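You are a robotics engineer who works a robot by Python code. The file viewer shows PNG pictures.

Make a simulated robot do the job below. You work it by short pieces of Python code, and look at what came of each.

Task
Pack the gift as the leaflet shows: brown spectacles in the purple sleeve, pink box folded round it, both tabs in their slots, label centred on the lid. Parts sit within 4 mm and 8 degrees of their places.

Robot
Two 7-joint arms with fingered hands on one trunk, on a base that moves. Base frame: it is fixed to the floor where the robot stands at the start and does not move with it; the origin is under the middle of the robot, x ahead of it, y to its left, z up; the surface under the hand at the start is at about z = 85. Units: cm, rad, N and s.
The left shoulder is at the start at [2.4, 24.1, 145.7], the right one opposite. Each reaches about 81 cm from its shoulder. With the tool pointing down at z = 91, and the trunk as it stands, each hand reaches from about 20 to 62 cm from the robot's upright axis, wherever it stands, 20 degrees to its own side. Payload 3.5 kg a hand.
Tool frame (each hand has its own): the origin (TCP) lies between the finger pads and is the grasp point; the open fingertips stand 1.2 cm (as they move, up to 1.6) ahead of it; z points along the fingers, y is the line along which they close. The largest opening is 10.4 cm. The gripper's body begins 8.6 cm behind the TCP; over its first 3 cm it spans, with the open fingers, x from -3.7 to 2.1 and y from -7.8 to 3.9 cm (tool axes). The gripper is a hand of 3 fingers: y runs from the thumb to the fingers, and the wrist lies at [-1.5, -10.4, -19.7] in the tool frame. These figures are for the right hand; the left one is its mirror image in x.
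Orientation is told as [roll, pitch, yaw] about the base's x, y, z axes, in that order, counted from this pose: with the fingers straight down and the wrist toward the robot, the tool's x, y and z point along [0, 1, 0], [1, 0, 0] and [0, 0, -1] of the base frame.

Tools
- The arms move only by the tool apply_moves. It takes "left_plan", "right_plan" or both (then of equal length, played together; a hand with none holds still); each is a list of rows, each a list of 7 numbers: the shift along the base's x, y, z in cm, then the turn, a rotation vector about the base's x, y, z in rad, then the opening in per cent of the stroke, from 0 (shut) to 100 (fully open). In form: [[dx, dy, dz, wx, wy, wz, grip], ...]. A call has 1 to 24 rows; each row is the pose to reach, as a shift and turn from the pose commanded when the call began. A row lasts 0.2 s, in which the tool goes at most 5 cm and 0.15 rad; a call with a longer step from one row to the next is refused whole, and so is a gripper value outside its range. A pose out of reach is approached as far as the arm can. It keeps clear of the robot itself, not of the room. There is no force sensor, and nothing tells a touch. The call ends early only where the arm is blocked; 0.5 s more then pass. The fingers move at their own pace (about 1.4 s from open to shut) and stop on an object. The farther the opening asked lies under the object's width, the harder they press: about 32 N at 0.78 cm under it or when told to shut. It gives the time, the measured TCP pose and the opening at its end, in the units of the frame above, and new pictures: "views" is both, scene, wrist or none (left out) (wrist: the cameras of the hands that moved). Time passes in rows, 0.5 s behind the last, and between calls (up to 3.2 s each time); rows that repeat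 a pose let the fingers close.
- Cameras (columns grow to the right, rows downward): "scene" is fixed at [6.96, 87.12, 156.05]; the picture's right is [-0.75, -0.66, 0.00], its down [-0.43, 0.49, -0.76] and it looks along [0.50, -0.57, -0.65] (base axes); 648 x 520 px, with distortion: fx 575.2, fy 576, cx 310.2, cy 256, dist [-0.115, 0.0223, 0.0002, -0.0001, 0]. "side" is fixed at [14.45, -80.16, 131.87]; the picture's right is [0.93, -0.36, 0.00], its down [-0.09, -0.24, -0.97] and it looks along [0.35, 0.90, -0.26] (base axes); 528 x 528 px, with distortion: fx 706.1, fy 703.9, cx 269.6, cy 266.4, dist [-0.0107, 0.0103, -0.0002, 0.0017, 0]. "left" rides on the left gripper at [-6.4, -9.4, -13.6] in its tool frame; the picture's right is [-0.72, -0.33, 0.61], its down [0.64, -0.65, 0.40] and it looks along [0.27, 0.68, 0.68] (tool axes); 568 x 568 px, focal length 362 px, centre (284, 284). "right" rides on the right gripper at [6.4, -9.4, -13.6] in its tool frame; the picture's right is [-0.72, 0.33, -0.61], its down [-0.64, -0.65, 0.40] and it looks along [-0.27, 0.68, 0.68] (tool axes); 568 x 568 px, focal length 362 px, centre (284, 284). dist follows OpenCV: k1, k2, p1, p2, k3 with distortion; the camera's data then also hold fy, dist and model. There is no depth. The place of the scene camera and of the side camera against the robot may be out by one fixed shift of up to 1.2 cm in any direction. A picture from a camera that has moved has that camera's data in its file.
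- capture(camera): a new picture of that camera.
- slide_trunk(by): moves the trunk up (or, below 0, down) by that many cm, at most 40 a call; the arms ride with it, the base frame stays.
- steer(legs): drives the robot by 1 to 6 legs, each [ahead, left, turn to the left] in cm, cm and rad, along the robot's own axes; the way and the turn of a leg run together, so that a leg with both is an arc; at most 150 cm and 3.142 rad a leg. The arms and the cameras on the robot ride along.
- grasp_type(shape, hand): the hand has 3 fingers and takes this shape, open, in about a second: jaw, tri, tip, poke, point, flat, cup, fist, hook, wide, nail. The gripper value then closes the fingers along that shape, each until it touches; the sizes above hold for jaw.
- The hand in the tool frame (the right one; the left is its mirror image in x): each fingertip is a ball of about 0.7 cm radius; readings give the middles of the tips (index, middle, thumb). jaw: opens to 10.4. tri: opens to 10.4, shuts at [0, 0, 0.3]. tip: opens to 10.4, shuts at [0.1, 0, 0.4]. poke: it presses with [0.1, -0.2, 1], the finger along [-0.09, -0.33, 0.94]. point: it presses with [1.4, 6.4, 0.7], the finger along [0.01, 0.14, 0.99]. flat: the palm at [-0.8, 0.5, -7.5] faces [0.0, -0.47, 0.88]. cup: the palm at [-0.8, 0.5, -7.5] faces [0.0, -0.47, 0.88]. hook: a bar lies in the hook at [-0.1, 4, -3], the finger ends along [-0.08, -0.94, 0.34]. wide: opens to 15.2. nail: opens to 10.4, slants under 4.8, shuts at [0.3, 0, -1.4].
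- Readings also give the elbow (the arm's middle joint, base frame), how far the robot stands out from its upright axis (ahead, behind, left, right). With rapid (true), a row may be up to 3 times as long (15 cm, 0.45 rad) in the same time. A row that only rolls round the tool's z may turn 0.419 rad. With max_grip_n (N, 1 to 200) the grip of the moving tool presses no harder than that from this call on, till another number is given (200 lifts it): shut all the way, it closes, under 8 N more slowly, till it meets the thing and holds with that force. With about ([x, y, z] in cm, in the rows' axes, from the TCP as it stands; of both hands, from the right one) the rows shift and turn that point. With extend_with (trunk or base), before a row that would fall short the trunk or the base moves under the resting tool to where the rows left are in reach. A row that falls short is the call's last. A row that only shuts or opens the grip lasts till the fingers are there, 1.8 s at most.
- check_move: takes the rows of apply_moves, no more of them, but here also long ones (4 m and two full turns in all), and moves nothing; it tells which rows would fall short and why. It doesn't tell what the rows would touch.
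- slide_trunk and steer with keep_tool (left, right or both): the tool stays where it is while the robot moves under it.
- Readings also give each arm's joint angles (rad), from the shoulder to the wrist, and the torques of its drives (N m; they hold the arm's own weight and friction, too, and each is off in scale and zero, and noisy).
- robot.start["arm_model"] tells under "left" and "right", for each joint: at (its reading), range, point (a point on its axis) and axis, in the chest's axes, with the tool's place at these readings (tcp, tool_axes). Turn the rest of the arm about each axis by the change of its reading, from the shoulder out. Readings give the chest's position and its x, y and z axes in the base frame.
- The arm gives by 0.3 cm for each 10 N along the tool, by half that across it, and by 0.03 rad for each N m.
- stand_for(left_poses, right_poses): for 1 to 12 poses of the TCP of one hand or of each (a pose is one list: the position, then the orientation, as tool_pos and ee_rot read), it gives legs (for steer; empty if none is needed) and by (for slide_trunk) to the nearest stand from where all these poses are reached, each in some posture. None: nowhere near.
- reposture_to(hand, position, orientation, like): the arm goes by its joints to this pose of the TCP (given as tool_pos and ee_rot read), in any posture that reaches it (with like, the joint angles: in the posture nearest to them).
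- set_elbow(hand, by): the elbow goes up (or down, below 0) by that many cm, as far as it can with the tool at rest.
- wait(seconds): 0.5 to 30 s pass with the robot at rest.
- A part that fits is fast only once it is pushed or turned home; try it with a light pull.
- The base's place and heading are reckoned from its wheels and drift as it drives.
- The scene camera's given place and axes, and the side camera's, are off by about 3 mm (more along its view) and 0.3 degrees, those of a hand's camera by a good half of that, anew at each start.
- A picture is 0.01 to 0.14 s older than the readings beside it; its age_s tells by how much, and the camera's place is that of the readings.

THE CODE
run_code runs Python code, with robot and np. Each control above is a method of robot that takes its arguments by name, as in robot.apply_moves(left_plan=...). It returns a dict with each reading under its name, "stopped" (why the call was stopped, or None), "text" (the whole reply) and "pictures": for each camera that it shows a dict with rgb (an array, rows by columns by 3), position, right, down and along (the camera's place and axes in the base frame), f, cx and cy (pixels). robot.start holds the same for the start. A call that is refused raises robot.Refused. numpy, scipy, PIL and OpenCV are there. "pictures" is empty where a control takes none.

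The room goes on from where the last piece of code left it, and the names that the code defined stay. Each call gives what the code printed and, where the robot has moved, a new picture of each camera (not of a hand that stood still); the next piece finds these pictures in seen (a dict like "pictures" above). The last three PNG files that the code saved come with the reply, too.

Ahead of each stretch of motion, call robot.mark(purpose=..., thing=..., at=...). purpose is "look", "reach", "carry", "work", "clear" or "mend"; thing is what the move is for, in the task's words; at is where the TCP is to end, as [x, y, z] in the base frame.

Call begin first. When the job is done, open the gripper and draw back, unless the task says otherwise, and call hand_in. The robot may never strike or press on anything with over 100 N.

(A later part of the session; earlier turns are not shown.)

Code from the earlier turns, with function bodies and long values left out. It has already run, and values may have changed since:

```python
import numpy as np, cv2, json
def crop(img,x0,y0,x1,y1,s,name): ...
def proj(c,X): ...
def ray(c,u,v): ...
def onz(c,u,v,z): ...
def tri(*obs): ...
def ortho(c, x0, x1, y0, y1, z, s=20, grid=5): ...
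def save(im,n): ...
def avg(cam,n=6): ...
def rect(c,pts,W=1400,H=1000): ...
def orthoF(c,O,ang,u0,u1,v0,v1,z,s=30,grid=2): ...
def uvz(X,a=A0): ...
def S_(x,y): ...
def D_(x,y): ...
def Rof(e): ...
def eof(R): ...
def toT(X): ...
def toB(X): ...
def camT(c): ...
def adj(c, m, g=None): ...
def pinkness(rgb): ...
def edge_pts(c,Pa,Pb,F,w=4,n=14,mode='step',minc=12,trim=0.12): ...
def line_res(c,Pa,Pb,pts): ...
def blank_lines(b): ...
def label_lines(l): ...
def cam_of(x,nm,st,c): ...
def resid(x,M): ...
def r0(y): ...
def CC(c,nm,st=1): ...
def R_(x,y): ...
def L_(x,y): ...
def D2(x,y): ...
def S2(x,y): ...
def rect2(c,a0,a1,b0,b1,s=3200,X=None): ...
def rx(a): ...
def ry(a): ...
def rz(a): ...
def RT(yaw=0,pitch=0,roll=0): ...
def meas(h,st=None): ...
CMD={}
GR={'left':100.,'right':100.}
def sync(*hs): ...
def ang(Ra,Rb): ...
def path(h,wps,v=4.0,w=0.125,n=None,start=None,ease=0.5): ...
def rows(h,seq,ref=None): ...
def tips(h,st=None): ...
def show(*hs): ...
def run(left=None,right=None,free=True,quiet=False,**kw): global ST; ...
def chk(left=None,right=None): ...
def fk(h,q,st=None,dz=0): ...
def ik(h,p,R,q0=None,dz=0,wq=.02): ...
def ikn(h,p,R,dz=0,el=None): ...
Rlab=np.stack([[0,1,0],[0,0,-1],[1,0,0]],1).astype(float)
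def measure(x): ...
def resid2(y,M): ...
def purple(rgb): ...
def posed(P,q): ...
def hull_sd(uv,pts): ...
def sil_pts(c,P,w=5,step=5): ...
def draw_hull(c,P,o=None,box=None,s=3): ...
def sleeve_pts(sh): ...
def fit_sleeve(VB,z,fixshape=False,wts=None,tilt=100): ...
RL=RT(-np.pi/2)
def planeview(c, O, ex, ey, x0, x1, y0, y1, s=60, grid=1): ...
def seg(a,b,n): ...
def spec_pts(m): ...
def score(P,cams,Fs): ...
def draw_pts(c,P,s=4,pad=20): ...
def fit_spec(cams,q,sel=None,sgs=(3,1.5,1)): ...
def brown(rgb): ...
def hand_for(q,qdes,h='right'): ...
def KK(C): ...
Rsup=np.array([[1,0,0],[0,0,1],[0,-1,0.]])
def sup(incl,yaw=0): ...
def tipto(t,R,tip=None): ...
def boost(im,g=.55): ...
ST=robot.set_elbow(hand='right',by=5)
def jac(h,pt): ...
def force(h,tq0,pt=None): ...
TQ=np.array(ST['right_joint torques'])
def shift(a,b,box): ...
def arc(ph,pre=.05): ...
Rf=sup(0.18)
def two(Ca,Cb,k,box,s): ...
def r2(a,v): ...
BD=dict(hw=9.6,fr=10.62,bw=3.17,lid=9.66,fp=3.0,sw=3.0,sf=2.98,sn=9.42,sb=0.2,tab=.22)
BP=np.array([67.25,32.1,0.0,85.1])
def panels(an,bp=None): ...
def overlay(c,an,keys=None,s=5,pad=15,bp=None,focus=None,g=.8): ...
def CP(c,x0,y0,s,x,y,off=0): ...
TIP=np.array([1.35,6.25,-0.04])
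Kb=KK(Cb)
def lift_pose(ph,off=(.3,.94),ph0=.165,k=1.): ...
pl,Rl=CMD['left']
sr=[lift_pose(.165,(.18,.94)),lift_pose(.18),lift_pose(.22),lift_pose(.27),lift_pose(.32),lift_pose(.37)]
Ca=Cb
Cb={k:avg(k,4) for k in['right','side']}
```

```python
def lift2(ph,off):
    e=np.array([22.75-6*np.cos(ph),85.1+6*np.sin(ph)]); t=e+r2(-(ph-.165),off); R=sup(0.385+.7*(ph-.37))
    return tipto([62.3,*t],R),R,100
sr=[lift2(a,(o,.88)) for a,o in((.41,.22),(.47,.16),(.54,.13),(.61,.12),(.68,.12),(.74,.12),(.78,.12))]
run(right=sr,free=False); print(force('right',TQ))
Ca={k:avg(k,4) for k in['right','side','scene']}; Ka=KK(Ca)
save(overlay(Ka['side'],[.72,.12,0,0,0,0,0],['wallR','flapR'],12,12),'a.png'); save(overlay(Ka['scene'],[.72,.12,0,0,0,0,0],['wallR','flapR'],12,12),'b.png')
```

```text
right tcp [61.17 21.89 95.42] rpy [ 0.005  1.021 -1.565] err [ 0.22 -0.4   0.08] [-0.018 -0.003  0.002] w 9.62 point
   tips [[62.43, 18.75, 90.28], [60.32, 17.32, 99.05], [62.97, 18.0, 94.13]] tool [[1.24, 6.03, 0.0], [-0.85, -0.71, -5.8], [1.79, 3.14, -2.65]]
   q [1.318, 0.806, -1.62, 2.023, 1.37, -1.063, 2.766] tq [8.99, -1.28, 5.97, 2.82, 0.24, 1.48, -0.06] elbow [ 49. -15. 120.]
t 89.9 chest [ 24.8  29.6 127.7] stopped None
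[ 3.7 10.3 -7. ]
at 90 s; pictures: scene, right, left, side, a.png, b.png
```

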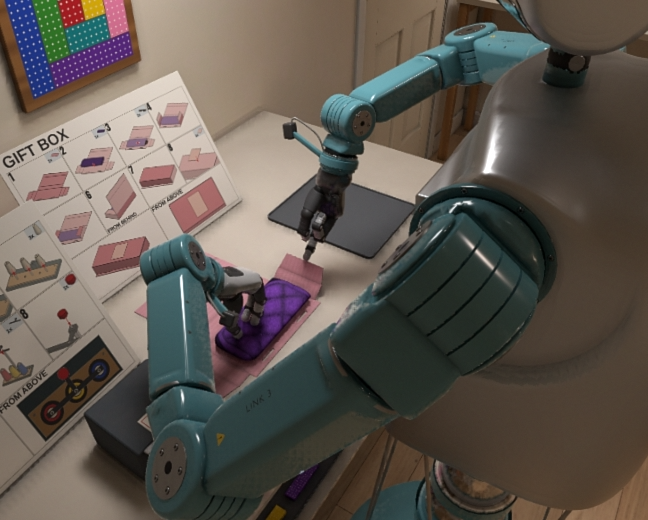

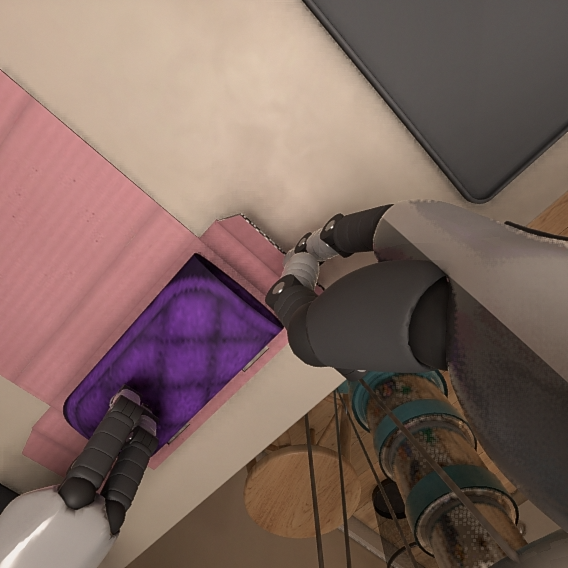

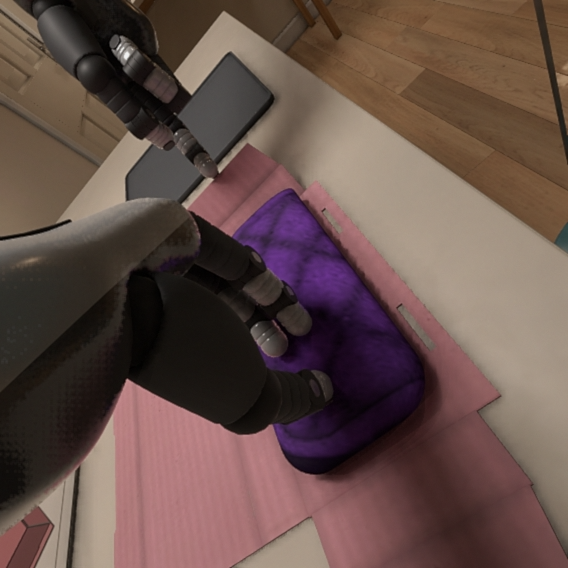

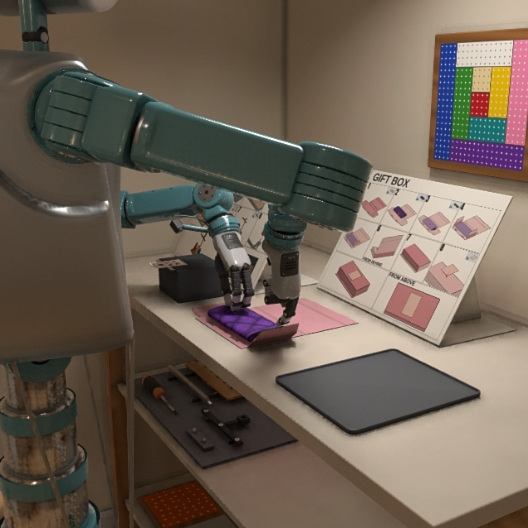

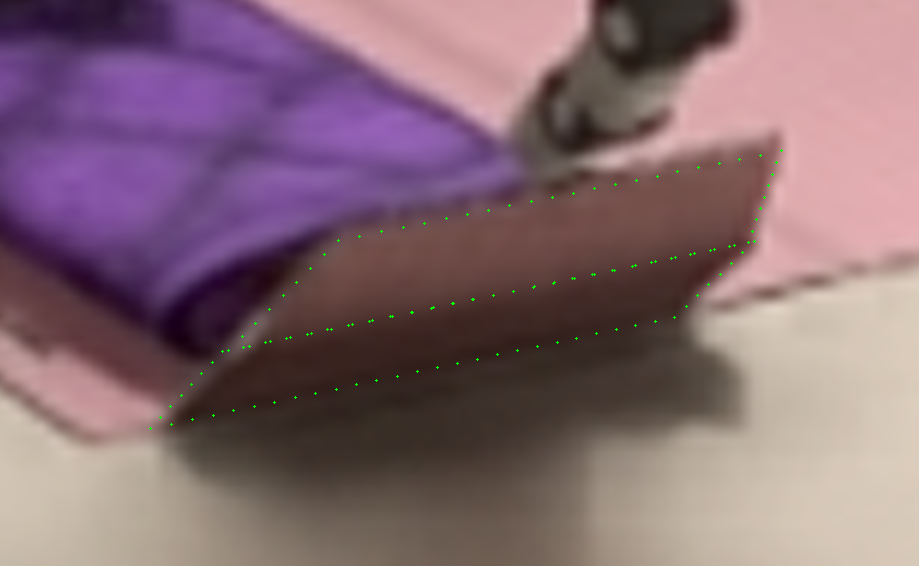

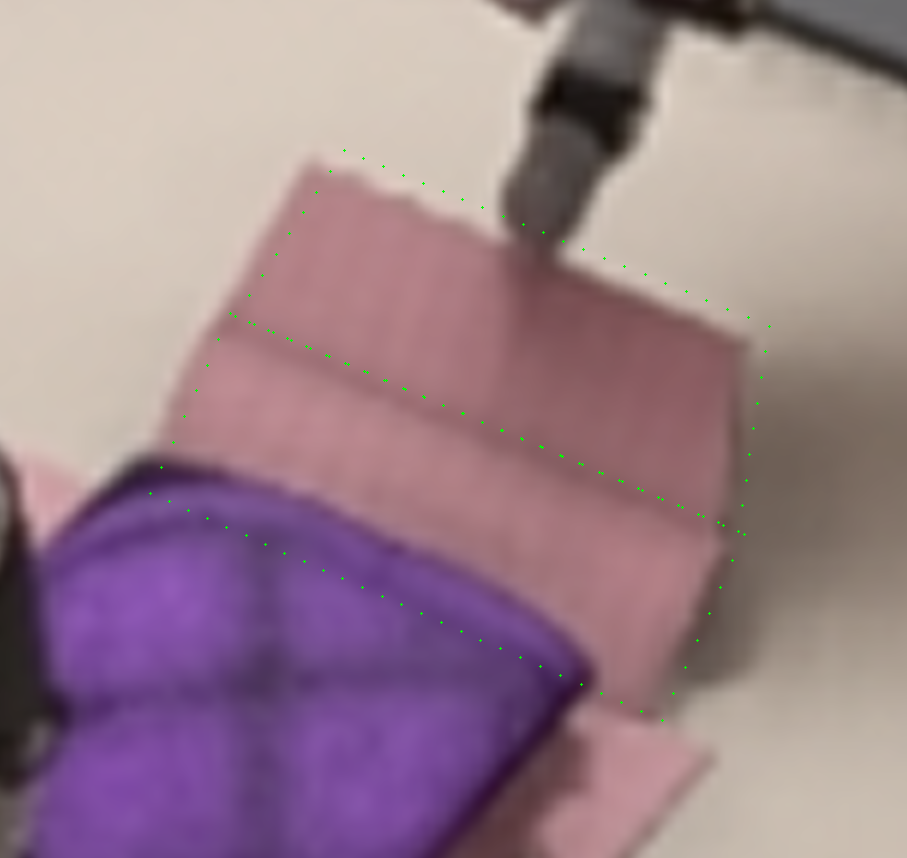

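```python
p,R=CMD['right']; t0=p+R@TIP
sr=[(tipto(t0+[0,-.5,.35],R),R,100)]
sr+=path('right',[(tipto([62.3,17.0,90.4],sup(.55)),sup(.55),100,1.3),(tipto([62.3,15.4,89],sup(.35)),sup(.35),100,1.3),(tipto([62.3,15.8,86.8],Rf),Rf,100,1.3)],start=sr[-1])
run(right=sr); print(force('right',TQ)); TQ=np.array(ST['right_joint torques'])
Cb={k:avg(k,4) for k in['right','side','scene','left']}; Kb=KK(Cb)
an=np.array([.55,0.0,0,0,0,0,0])
save(overlay(Kb['side'],an,['wallR','flapR'],12,12),'a.png'); save(overlay(Kb['scene'],an,['wallR','flapR'],12,12),'b.png'); save(overlay(Kb['right'],an,None,5,25,focus=['wallR','flapR']),'c.png')
```

```text
right tcp [61.07 16.04 92.71] rpy [ 0.126  1.532 -1.443] err [ 0.12 -0.05 -0.33] [ 0.002 -0.005  0.002] w 0.0 point
   tips [[62.52, 15.81, 86.43], [60.23, 10.27, 93.64], [62.88, 13.28, 89.68]] tool [[1.42, 6.29, 0.01], [-0.85, -0.71, -5.8], [1.79, 3.14, -2.65]]
   q [0.93, 1.044, -1.445, 1.768, 2.082, -0.709, 1.733] tq [8.68, 3.69, 5.99, 2.25, 0.54, 0.18, -0.05] elbow [ 40. -19. 116.]
t 92.0 chest [ 24.9  29.5 127.7] stopped None
[ 1.6  2.9 -2.5]
at 92 s; pictures: scene, right, side, a.png, b.png, c.png
```

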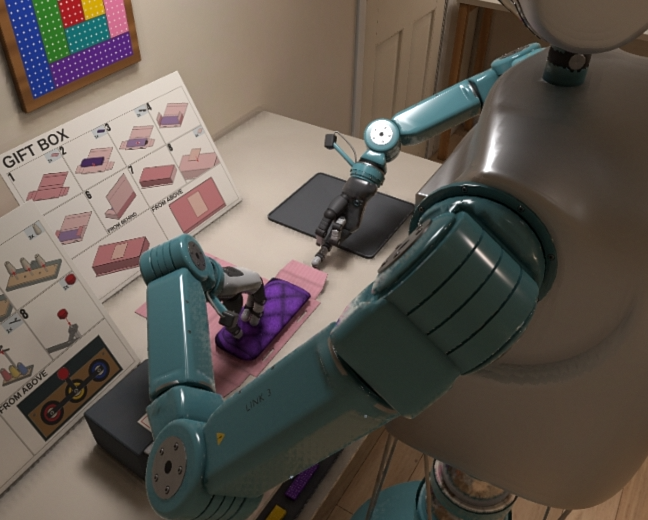

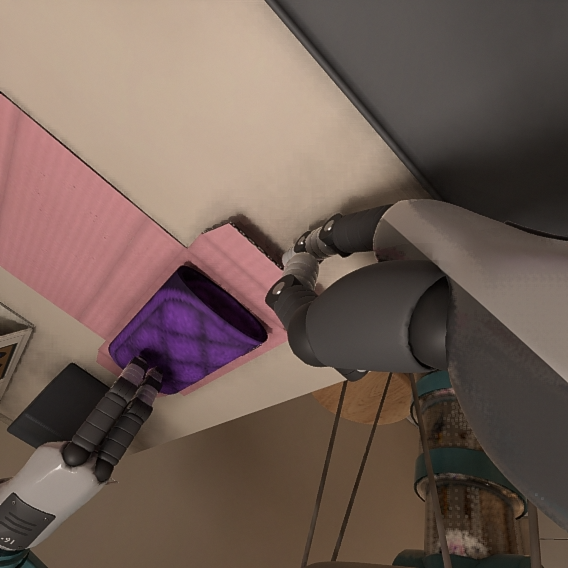

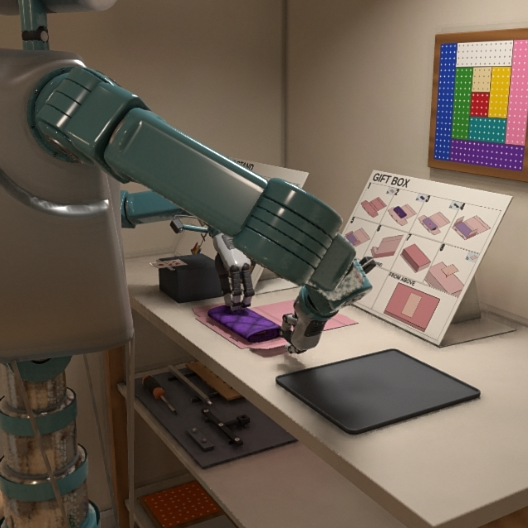

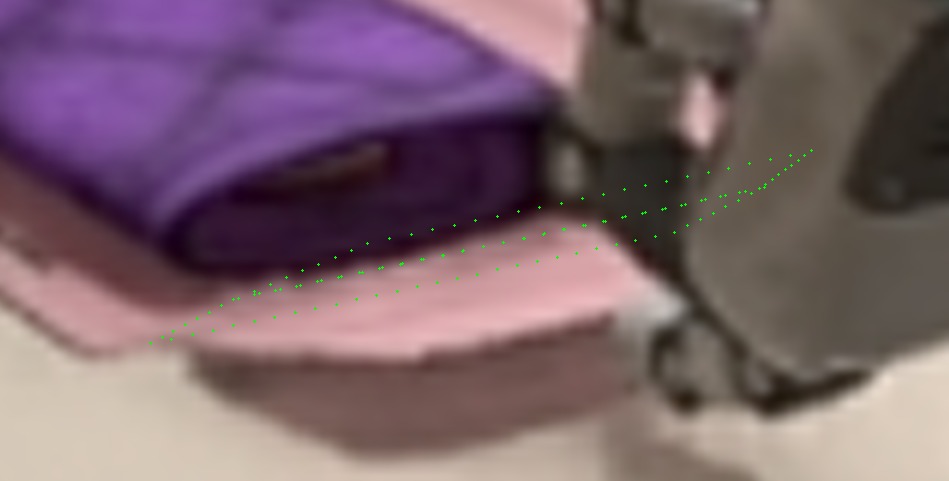

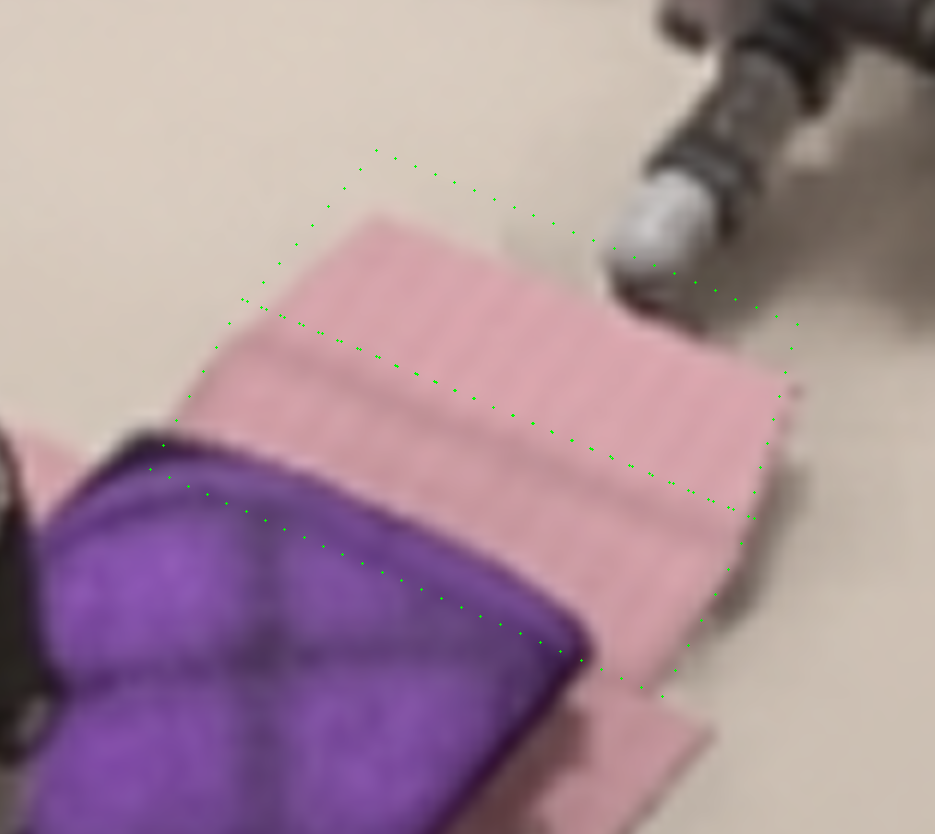

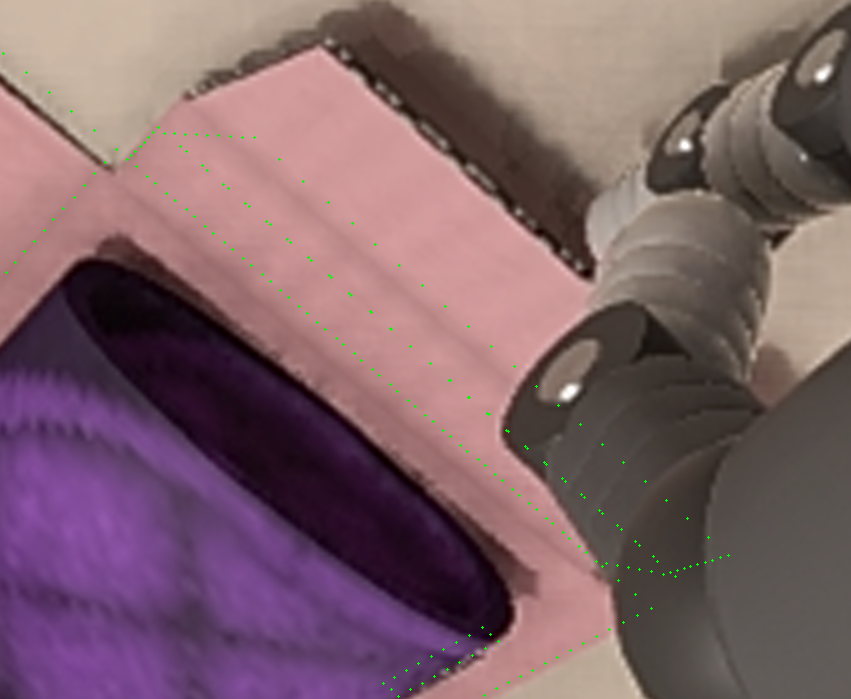

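```python
def ballR(a,b,s=1.8,H=(22.7,85.1),r=.83):
    top=np.array([-3*np.cos(a),3*np.sin(a)]); t=a+b
    q=top+s*np.array([-np.cos(t),np.sin(t)])+r*np.array([-np.sin(t),-np.cos(t)])
    return np.array([62.3,H[0]+q[0],H[1]+q[1]])
robot.mark(purpose='work',thing='pink box, right side wall',at=toB(tipto(ballR(1.6,.3),sup(.25))).tolist())
W=[([62.3,15.9,85.9],.18),([62.3,16.6,85.85],.18),([62.3,17.3,85.9],.16),(ballR(.42,.08),.14)]+[(ballR(a,.1+.14*a),.14+.1*(a-.5)) for a in(.55,.7,.86,1.02,1.18,1.34,1.48,1.6)]
sr=[(tipto(t,sup(th)),sup(th),100) for t,th in W]
run(right=sr,free=False); print(force('right',TQ))
Cb={k:avg(k,4) for k in['right','side','scene','left']}; Kb=KK(Cb)
BP[1]=32.2
an=np.array([1.6,0.32,0,0,0,0,0])
save(overlay(Kb['side'],an,['wallR','flapR'],12,12),'a.png'); save(overlay(Kb['scene'],an,['wallR','flapR'],12,12),'b.png'); save(overlay(Kb['right'],an,None,5,25,focus=['wallR','flapR']),'c.png')
```

```text
right tcp [60.9  23.36 96.62] rpy [-0.033  1.464 -1.605] err [-0.05  0.    0.34] [ 0.003  0.004 -0.001] w 9.6 point
   tips [[62.3, 22.72, 90.53], [60.05, 17.67, 97.95], [62.68, 20.39, 93.77]] tool [[1.42, 6.12, 0.01], [-0.85, -0.71, -5.8], [1.79, 3.14, -2.65]]
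   q [1.155, 0.932, -1.597, 1.941, 1.761, -0.641, 2.258] tq [9.86, 1.8, 6.57, 2.79, 0.44, 0.55, -0.09] elbow [ 45. -17. 118.]
t 94.9 chest [ 24.9  29.6 127.9] stopped None
[ 1.3  3.2 -0. ]
at 95 s; pictures: scene, right, side, a.png, b.png, c.png
```

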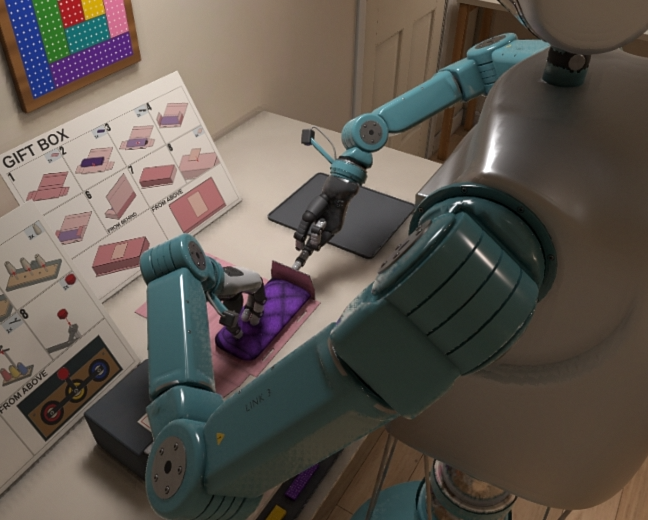

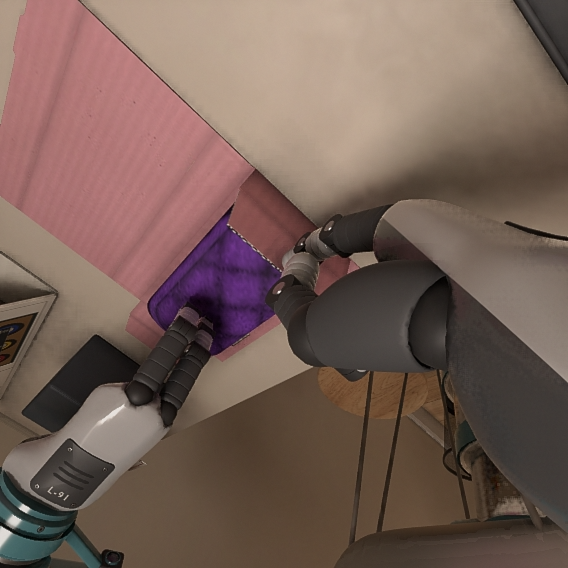

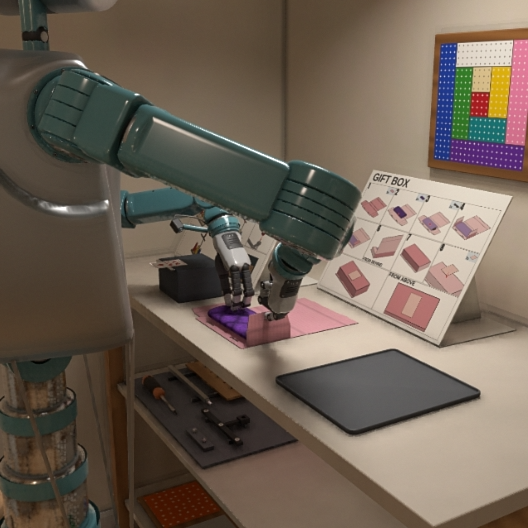

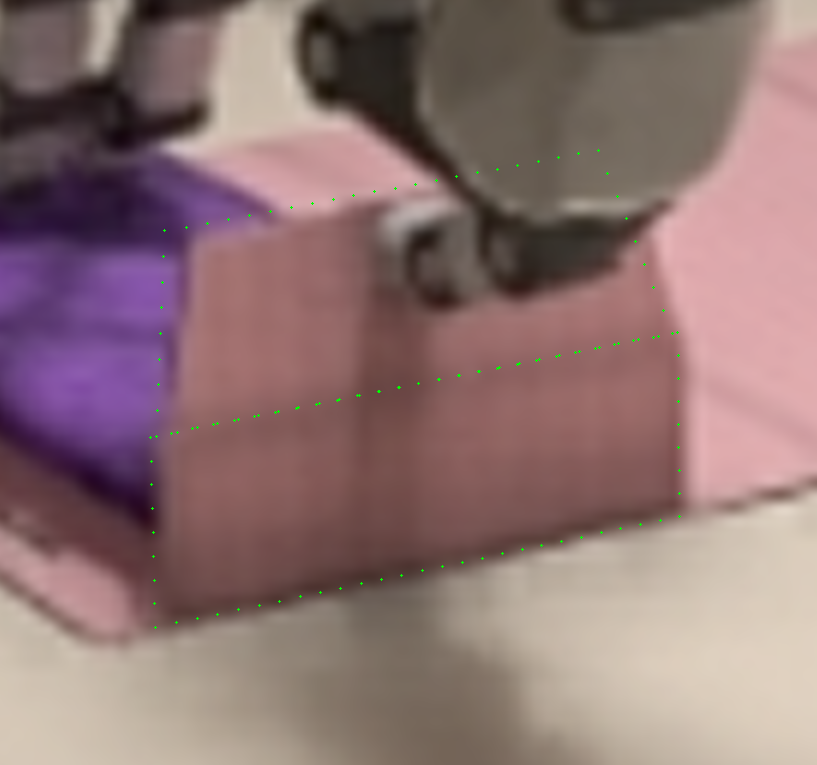

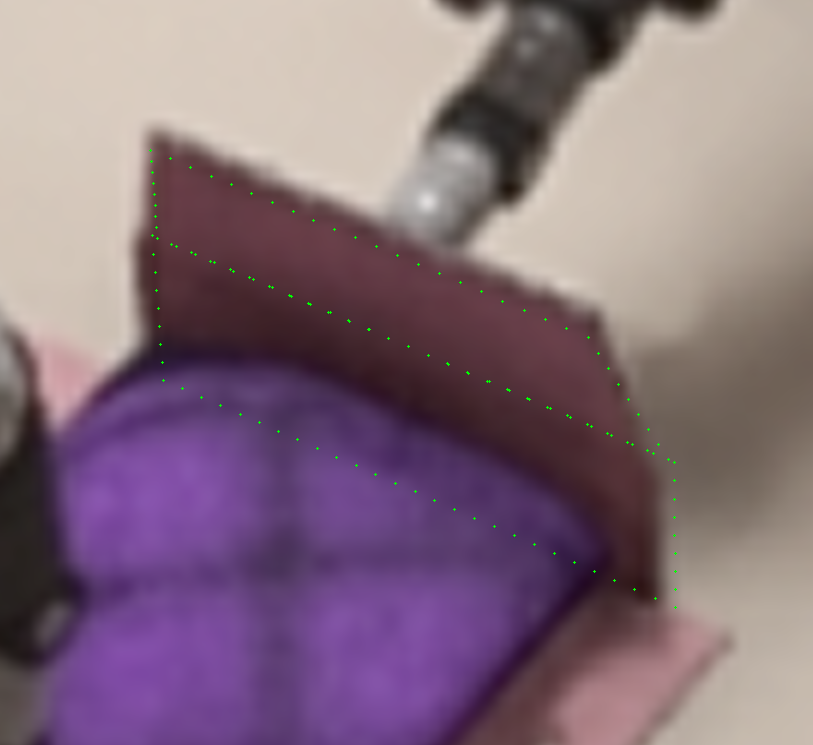

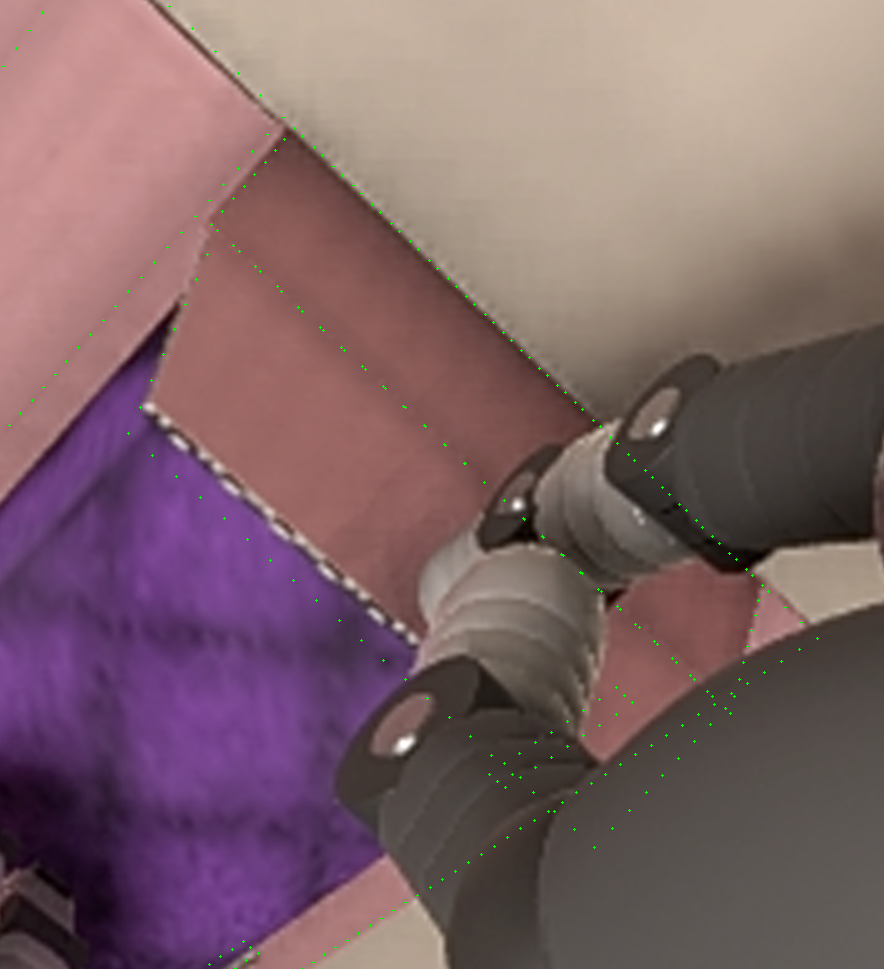

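```python
robot.mark(purpose='work',thing='pink box, right top flap',at=toB(tipto(ballR(1.8,1.5),sup(.55))).tolist())
W=[(ballR(a,b)+[0,0,-.2],th) for a,b,th in((1.7,.33,.28),(1.8,.42,.33),(1.83,.62,.39),(1.83,.85,.45),(1.83,1.08,.5),(1.82,1.3,.54),(1.8,1.48,.55))]
sr=[(tipto(t,sup(th)),sup(th),100) for t,th in W]
run(right=sr,free=False); print(force('right',TQ))
Cb={k:avg(k,4) for k in['right','side','scene','left']}; Kb=KK(Cb)
an=np.array([1.78,1.48,0,0,0,0,0])
save(overlay(Kb['side'],an,['wallR','flapR'],12,12),'a.png'); save(overlay(Kb['left'],an,['wallR','flapR'],8,12),'b.png'); save(overlay(Kb['right'],an,None,5,25,focus=['wallR','flapR']),'c.png')
```

```text
right tcp [61.02 27.71 94.54] rpy [-0.001  1.157 -1.574] err [ 0.07 -0.09  0.43] [-0.004  0.    -0.002] w 9.6 point
   tips [[62.39, 25.32, 88.81], [60.16, 22.69, 97.52], [62.8, 24.02, 92.73]] tool [[1.38, 6.21, 0.12], [-0.85, -0.71, -5.8], [1.79, 3.14, -2.65]]
   q [1.314, 0.688, -1.703, 1.957, 1.354, -0.866, 2.822] tq [10.58, 0.73, 5.49, 1.52, 0.08, 0.39, -0.07] elbow [ 50. -12. 119.]
t 96.7 chest [ 24.9  29.6 127.9] stopped None
[ 2.6  3.4 -2.4]
at 97 s; pictures: scene, right, side, a.png, b.png, c.png
```

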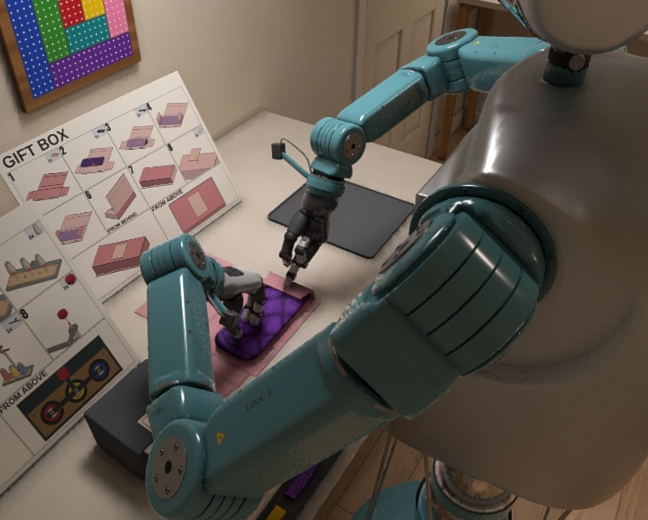

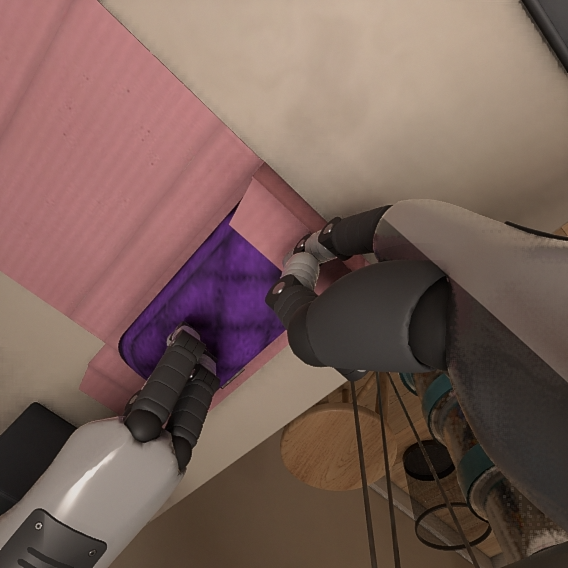

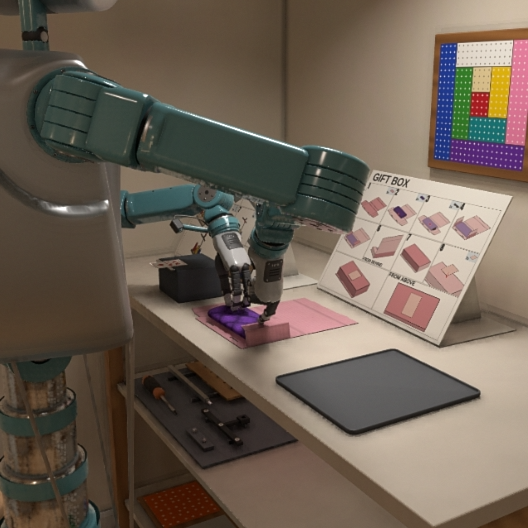

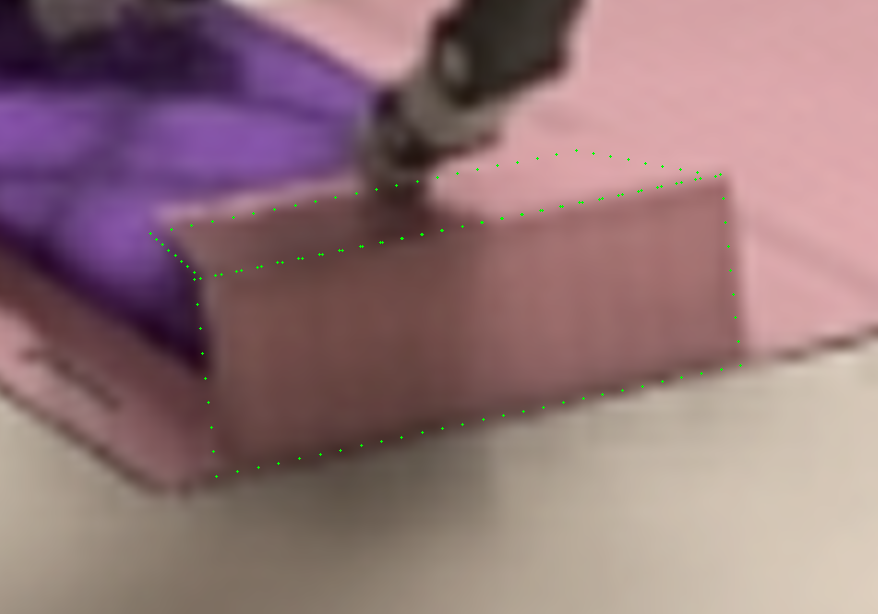

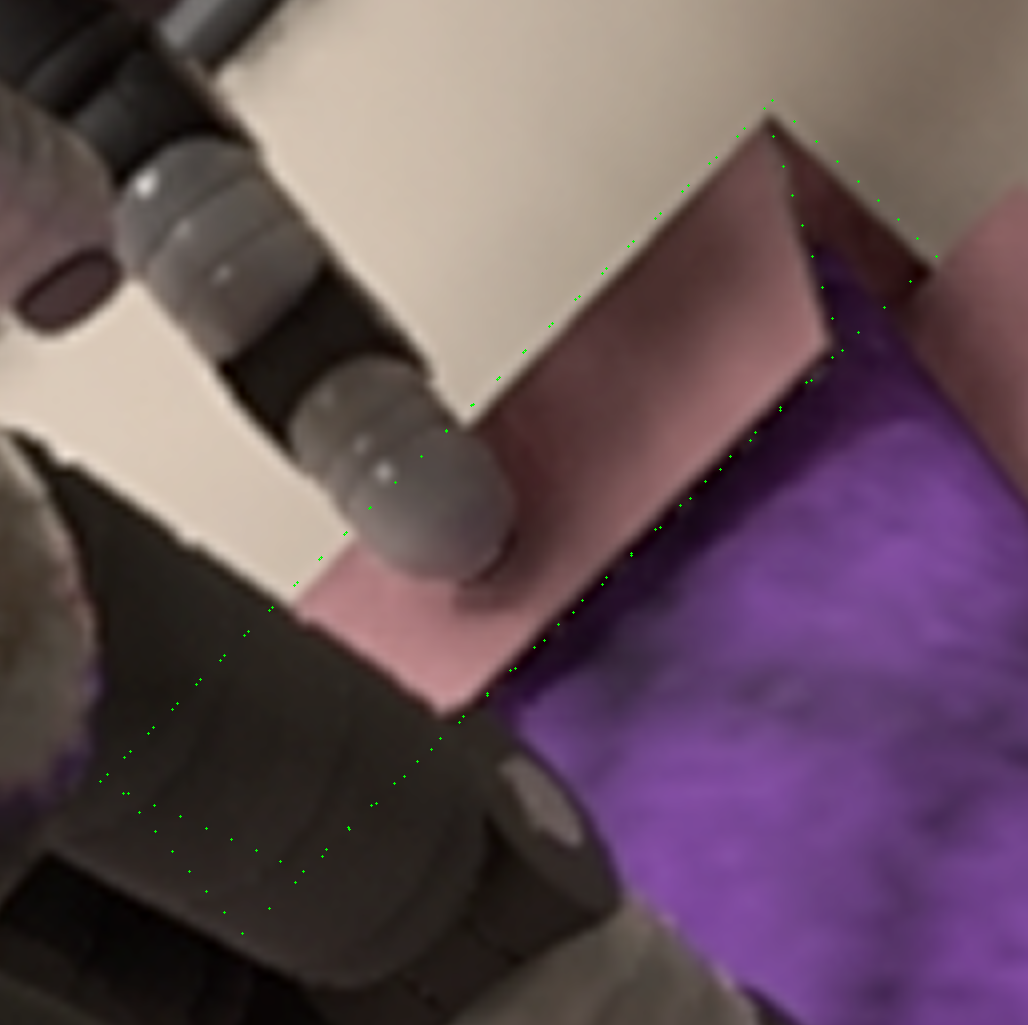

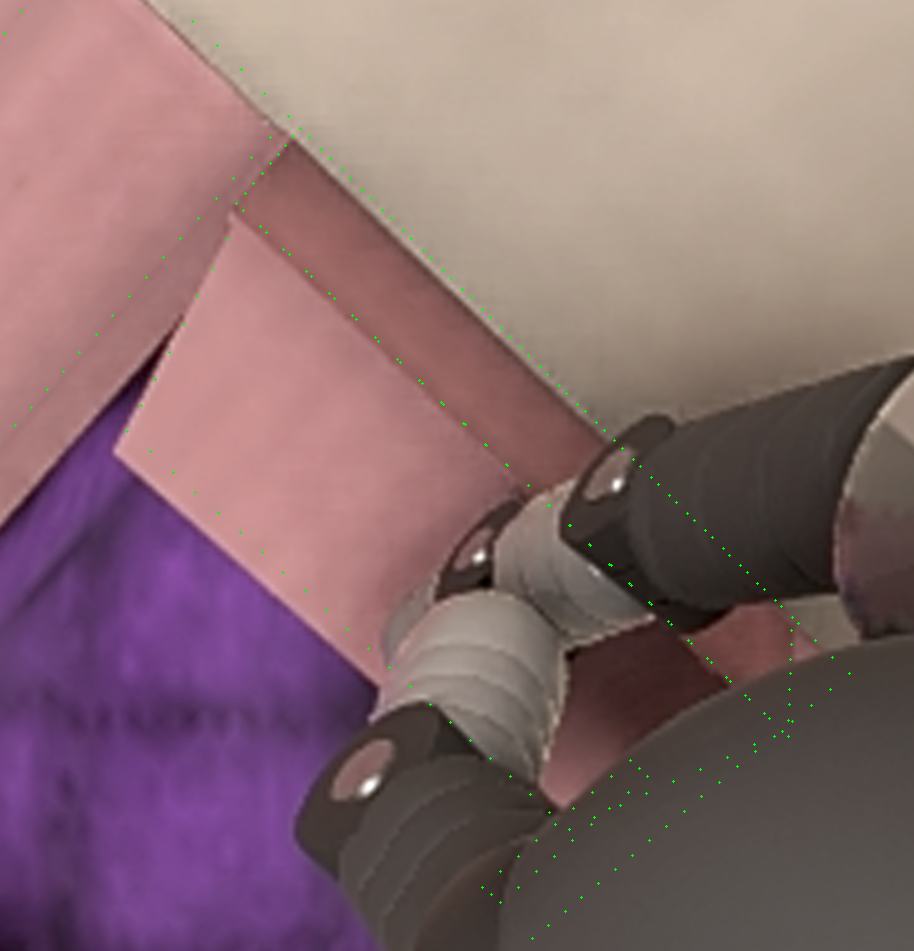

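```python
show()
print(CMD,GR)
print(BD,BP)
print(Rsup, Rlab, RL)
```

```text
left tcp [62.65 36.98 88.77] rpy [ 0.008 -0.004 -1.562] err [0.25 0.18 0.47] [-0.004 -0.008  0.009] w 2.14 jaw
   tips [[62.07, 35.16, 88.39], [63.79, 35.23, 88.43], [62.64, 38.93, 88.47]] tool [[-0.6, 1.82, 0.38], [1.12, 1.76, 0.36], [0.0, -1.95, 0.29]]
   q [0.639, 0.501, -0.813, 1.733, 1.187, -1.283, -0.78] tq [5.71, 2.55, 0.93, 0.8, -0.3, -0.15, -0.18] elbow [ 43.  66. 106.]
right tcp [61.02 27.71 94.54] rpy [-0.001  1.157 -1.574] err [ 0.07 -0.09  0.43] [-0.004  0.    -0.002] w 9.6 point
   tips [[62.39, 25.32, 88.81], [60.16, 22.69, 97.52], [62.8, 24.02, 92.73]] tool [[1.38, 6.21, 0.12], [-0.85, -0.71, -5.8], [1.79, 3.14, -2.65]]
   q [1.314, 0.688, -1.703, 1.957, 1.354, -0.866, 2.822] tq [10.58, 0.73, 5.49, 1.52, 0.08, 0.39, -0.07] elbow [ 50. -12. 119.]
t 96.7 chest [ 24.9  29.6 127.9] stopped None
{'left': (array([62.4, 36.8, 88.3]), array([[ 1.,  0.,  0.],
       [ 0., -1.,  0.],
       [ 0.,  0., -1.]])), 'right': (array([60.95 , 27.807, 94.111]), array([[ 1.   ,  0.   ,  0.   ],
       [ 0.   , -0.399,  0.917],
       [ 0.   , -0.917, -0.399]]))} {'left': 20, 'right': 100}
{'hw': 9.6, 'fr': 10.62, 'bw': 3.17, 'lid': 9.66, 'fp': 3.0, 'sw': 3.0, 'sf': 2.98, 'sn': 9.42, 'sb': 0.2, 'tab': 0.22} [67.25 32.2   0.   85.1 ]
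[[ 1.  0.  0.]
 [ 0.  0.  1.]
 [ 0. -1.  0.]] [[ 0.  0.  1.]
 [-1.  0.  0.]
 [ 0. -1.  0.]] [[ 1.  0.  0.]
 [ 0. -1.  0.]
 [ 0.  0. -1.]]
at 97 s; pictures: none, as the robot has not moved
```

```python
C={k:avg(k,6) for k in('scene','side','left','right')}
K=KK(C)
save(np.hstack([cv2.resize(C['scene']['rgb'],None,fx=1.5,fy=1.5,interpolation=cv2.INTER_CUBIC)[:780],cv2.resize(C['side']['rgb'],None,fx=1.5,fy=1.5,interpolation=cv2.INTER_CUBIC)[:780]]),'a.png')
save(np.hstack([cv2.resize(C[k]['rgb'],None,fx=1.5,fy=1.5,interpolation=cv2.INTER_CUBIC) for k in('left','right')]),'b.png')
import os; print(sorted(os.listdir('.')))
```

```text
['.link', '.mark', '.new', '.shown', 'a.png', 'b.png', 'c.png', 'now.json', 'pics', 'printed.txt']
at 97 s; pictures: a.png, b.png
```

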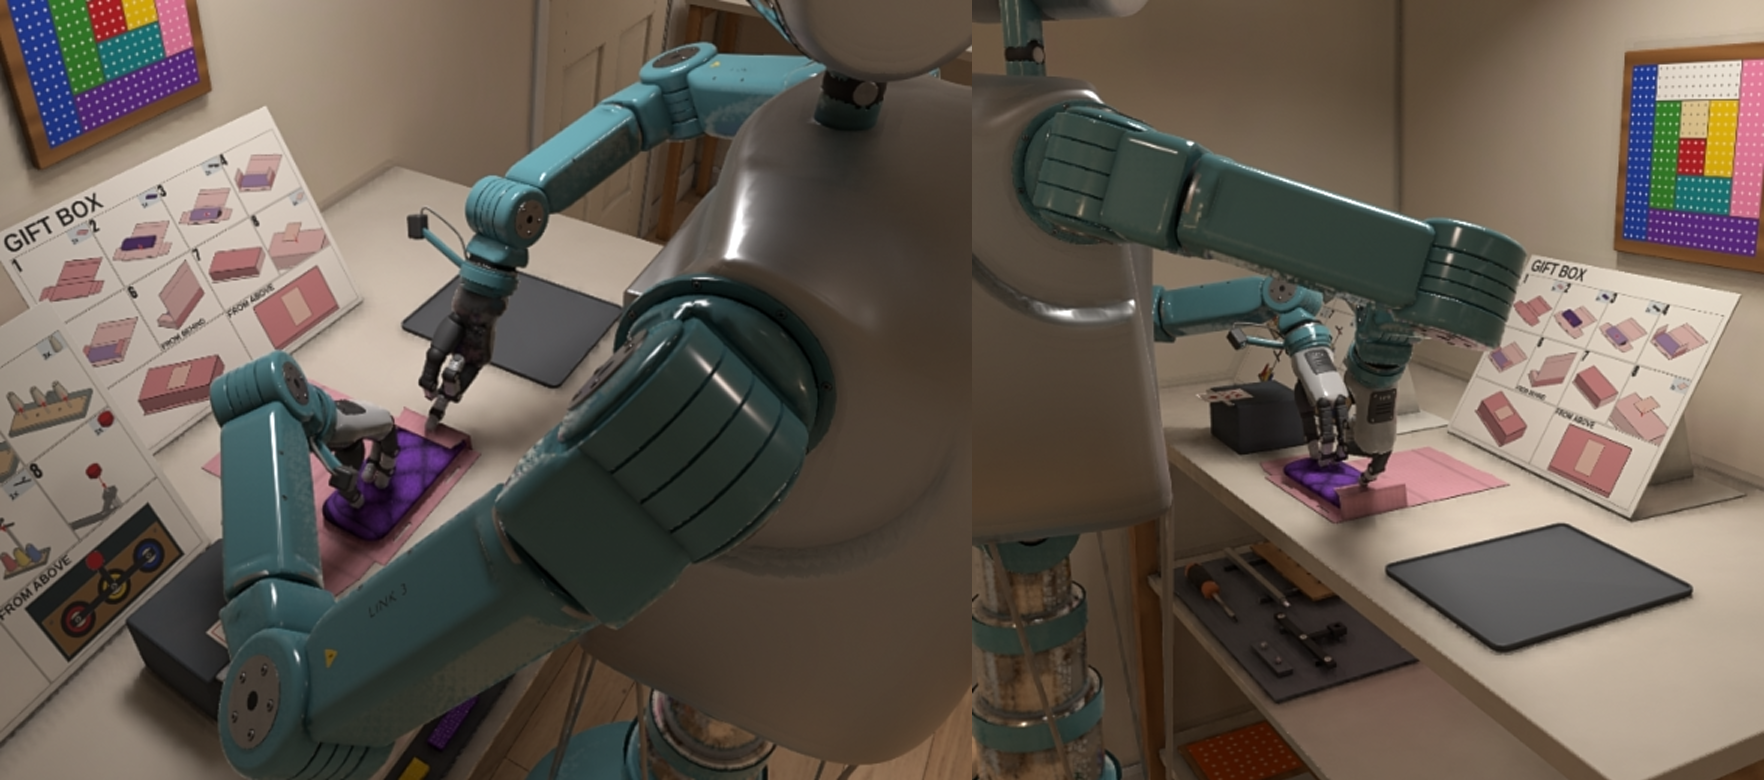

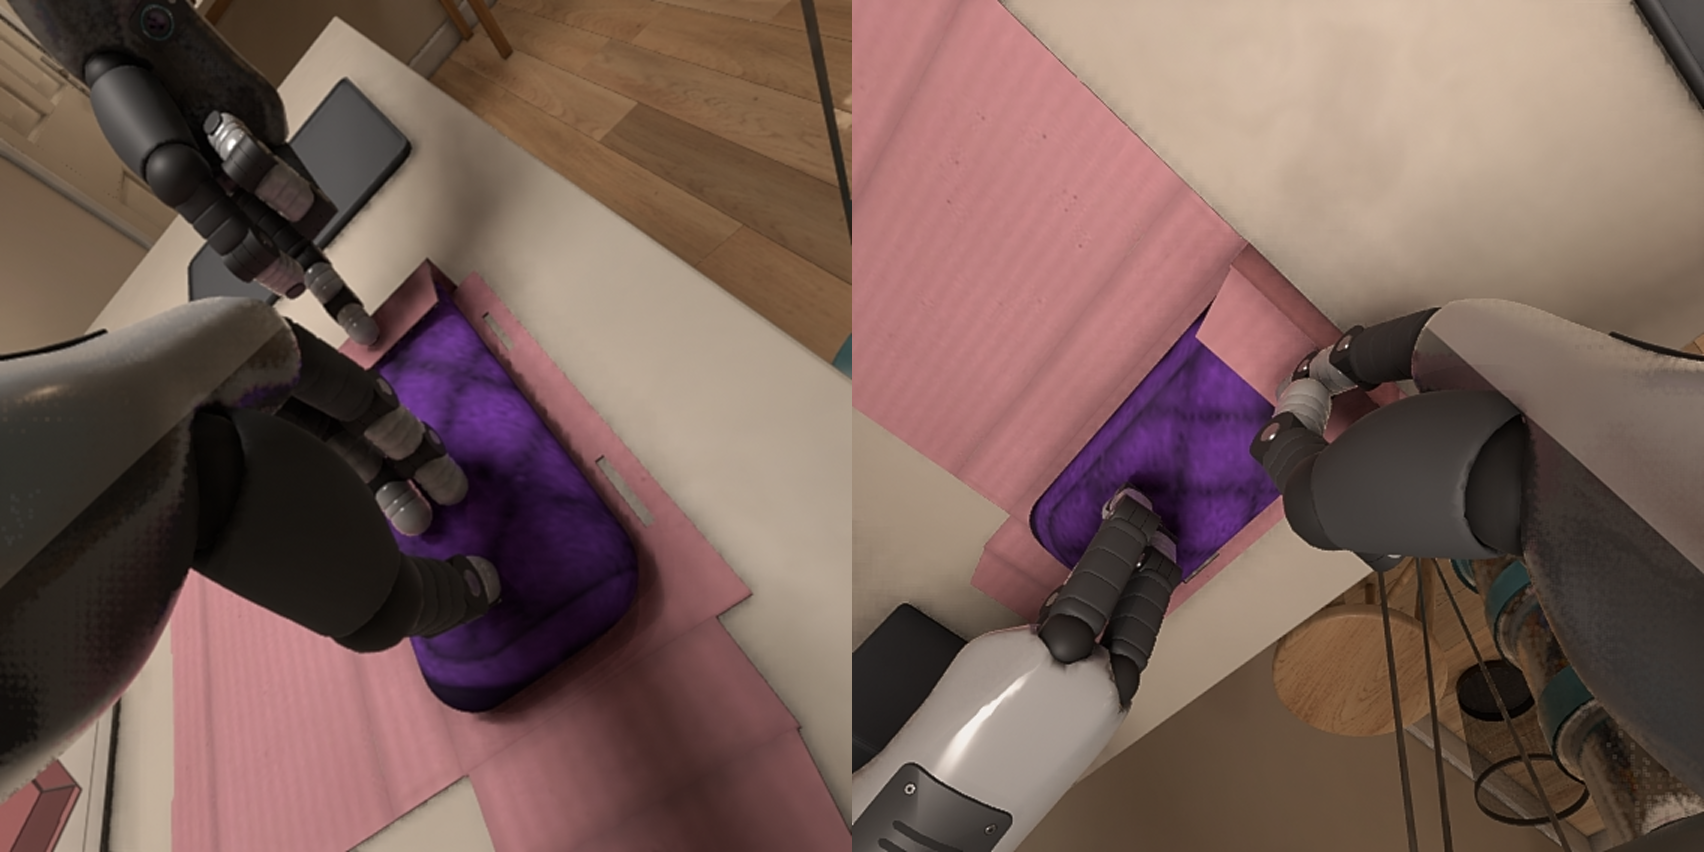

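```python
p,R=CMD['right']
robot.mark(purpose='work',thing='right top flap of the pink box',at=toB(p+[0,0,-.45]).tolist())
s=path('right',[(p+[0,0.0,-.45],R,100,.3)]); s+= [s[-1]]
run(right=s,free=False)
Cp={k:avg(k,3) for k in('side','left','right')}
robot.mark(purpose='clear',thing='right top flap of the pink box',at=toB(p+[0,-1,4.0]).tolist())
run(right=path('right',[(p+[0,-.2,1.5],R,100,1.0),(p+[0,-1,4.0],R,100,1.5)]),free=('right',))
C={k:avg(k,5) for k in('scene','side','left','right')}; K=KK(C)
save(np.vstack([two(Cp,C,'side',(220,290,320,360),8),two(Cp,C,'left',(210,150,350,270),800/140)]),'a.png')
```

```text
right tcp [61.04 27.82 94.24] rpy [ 0.     1.155 -1.572] err [0.09 0.01 0.58] [-0.006  0.    -0.001] w 9.6 point
   tips [[62.31, 25.44, 88.8], [60.19, 22.8, 97.23], [62.83, 24.13, 92.44]] tool [[1.27, 5.94, 0.02], [-0.85, -0.71, -5.8], [1.79, 3.14, -2.65]]
   q [1.33, 0.682, -1.728, 1.95, 1.356, -0.848, 2.824] tq [10.26, 0.27, 4.69, 1.36, -0.01, -0.1, 0.1] elbow [ 51. -11. 119.]
t 97.8 chest [ 24.8  29.5 127.6] stopped None
right tcp [60.77 26.93 98.39] rpy [-0.004  1.162 -1.578] err [-0.18  0.12  0.28] [ 0.001  0.002 -0.004] w 0.01 point
   tips [[62.18, 24.42, 92.6], [59.9, 21.89, 101.35], [62.54, 23.25, 96.56]] tool [[1.43, 6.31, 0.0], [-0.85, -0.71, -5.8], [1.79, 3.14, -2.65]]
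   q [1.395, 0.742, -1.674, 2.037, 1.431, -0.916, 2.833] tq [11.51, 0.31, 6.08, 1.46, 0.14, 0.4, -0.07] elbow [ 50. -13. 121.]
t 99.4 chest [ 24.9  29.6 127.6] stopped None
at 99 s; pictures: scene, right, side, a.png
```

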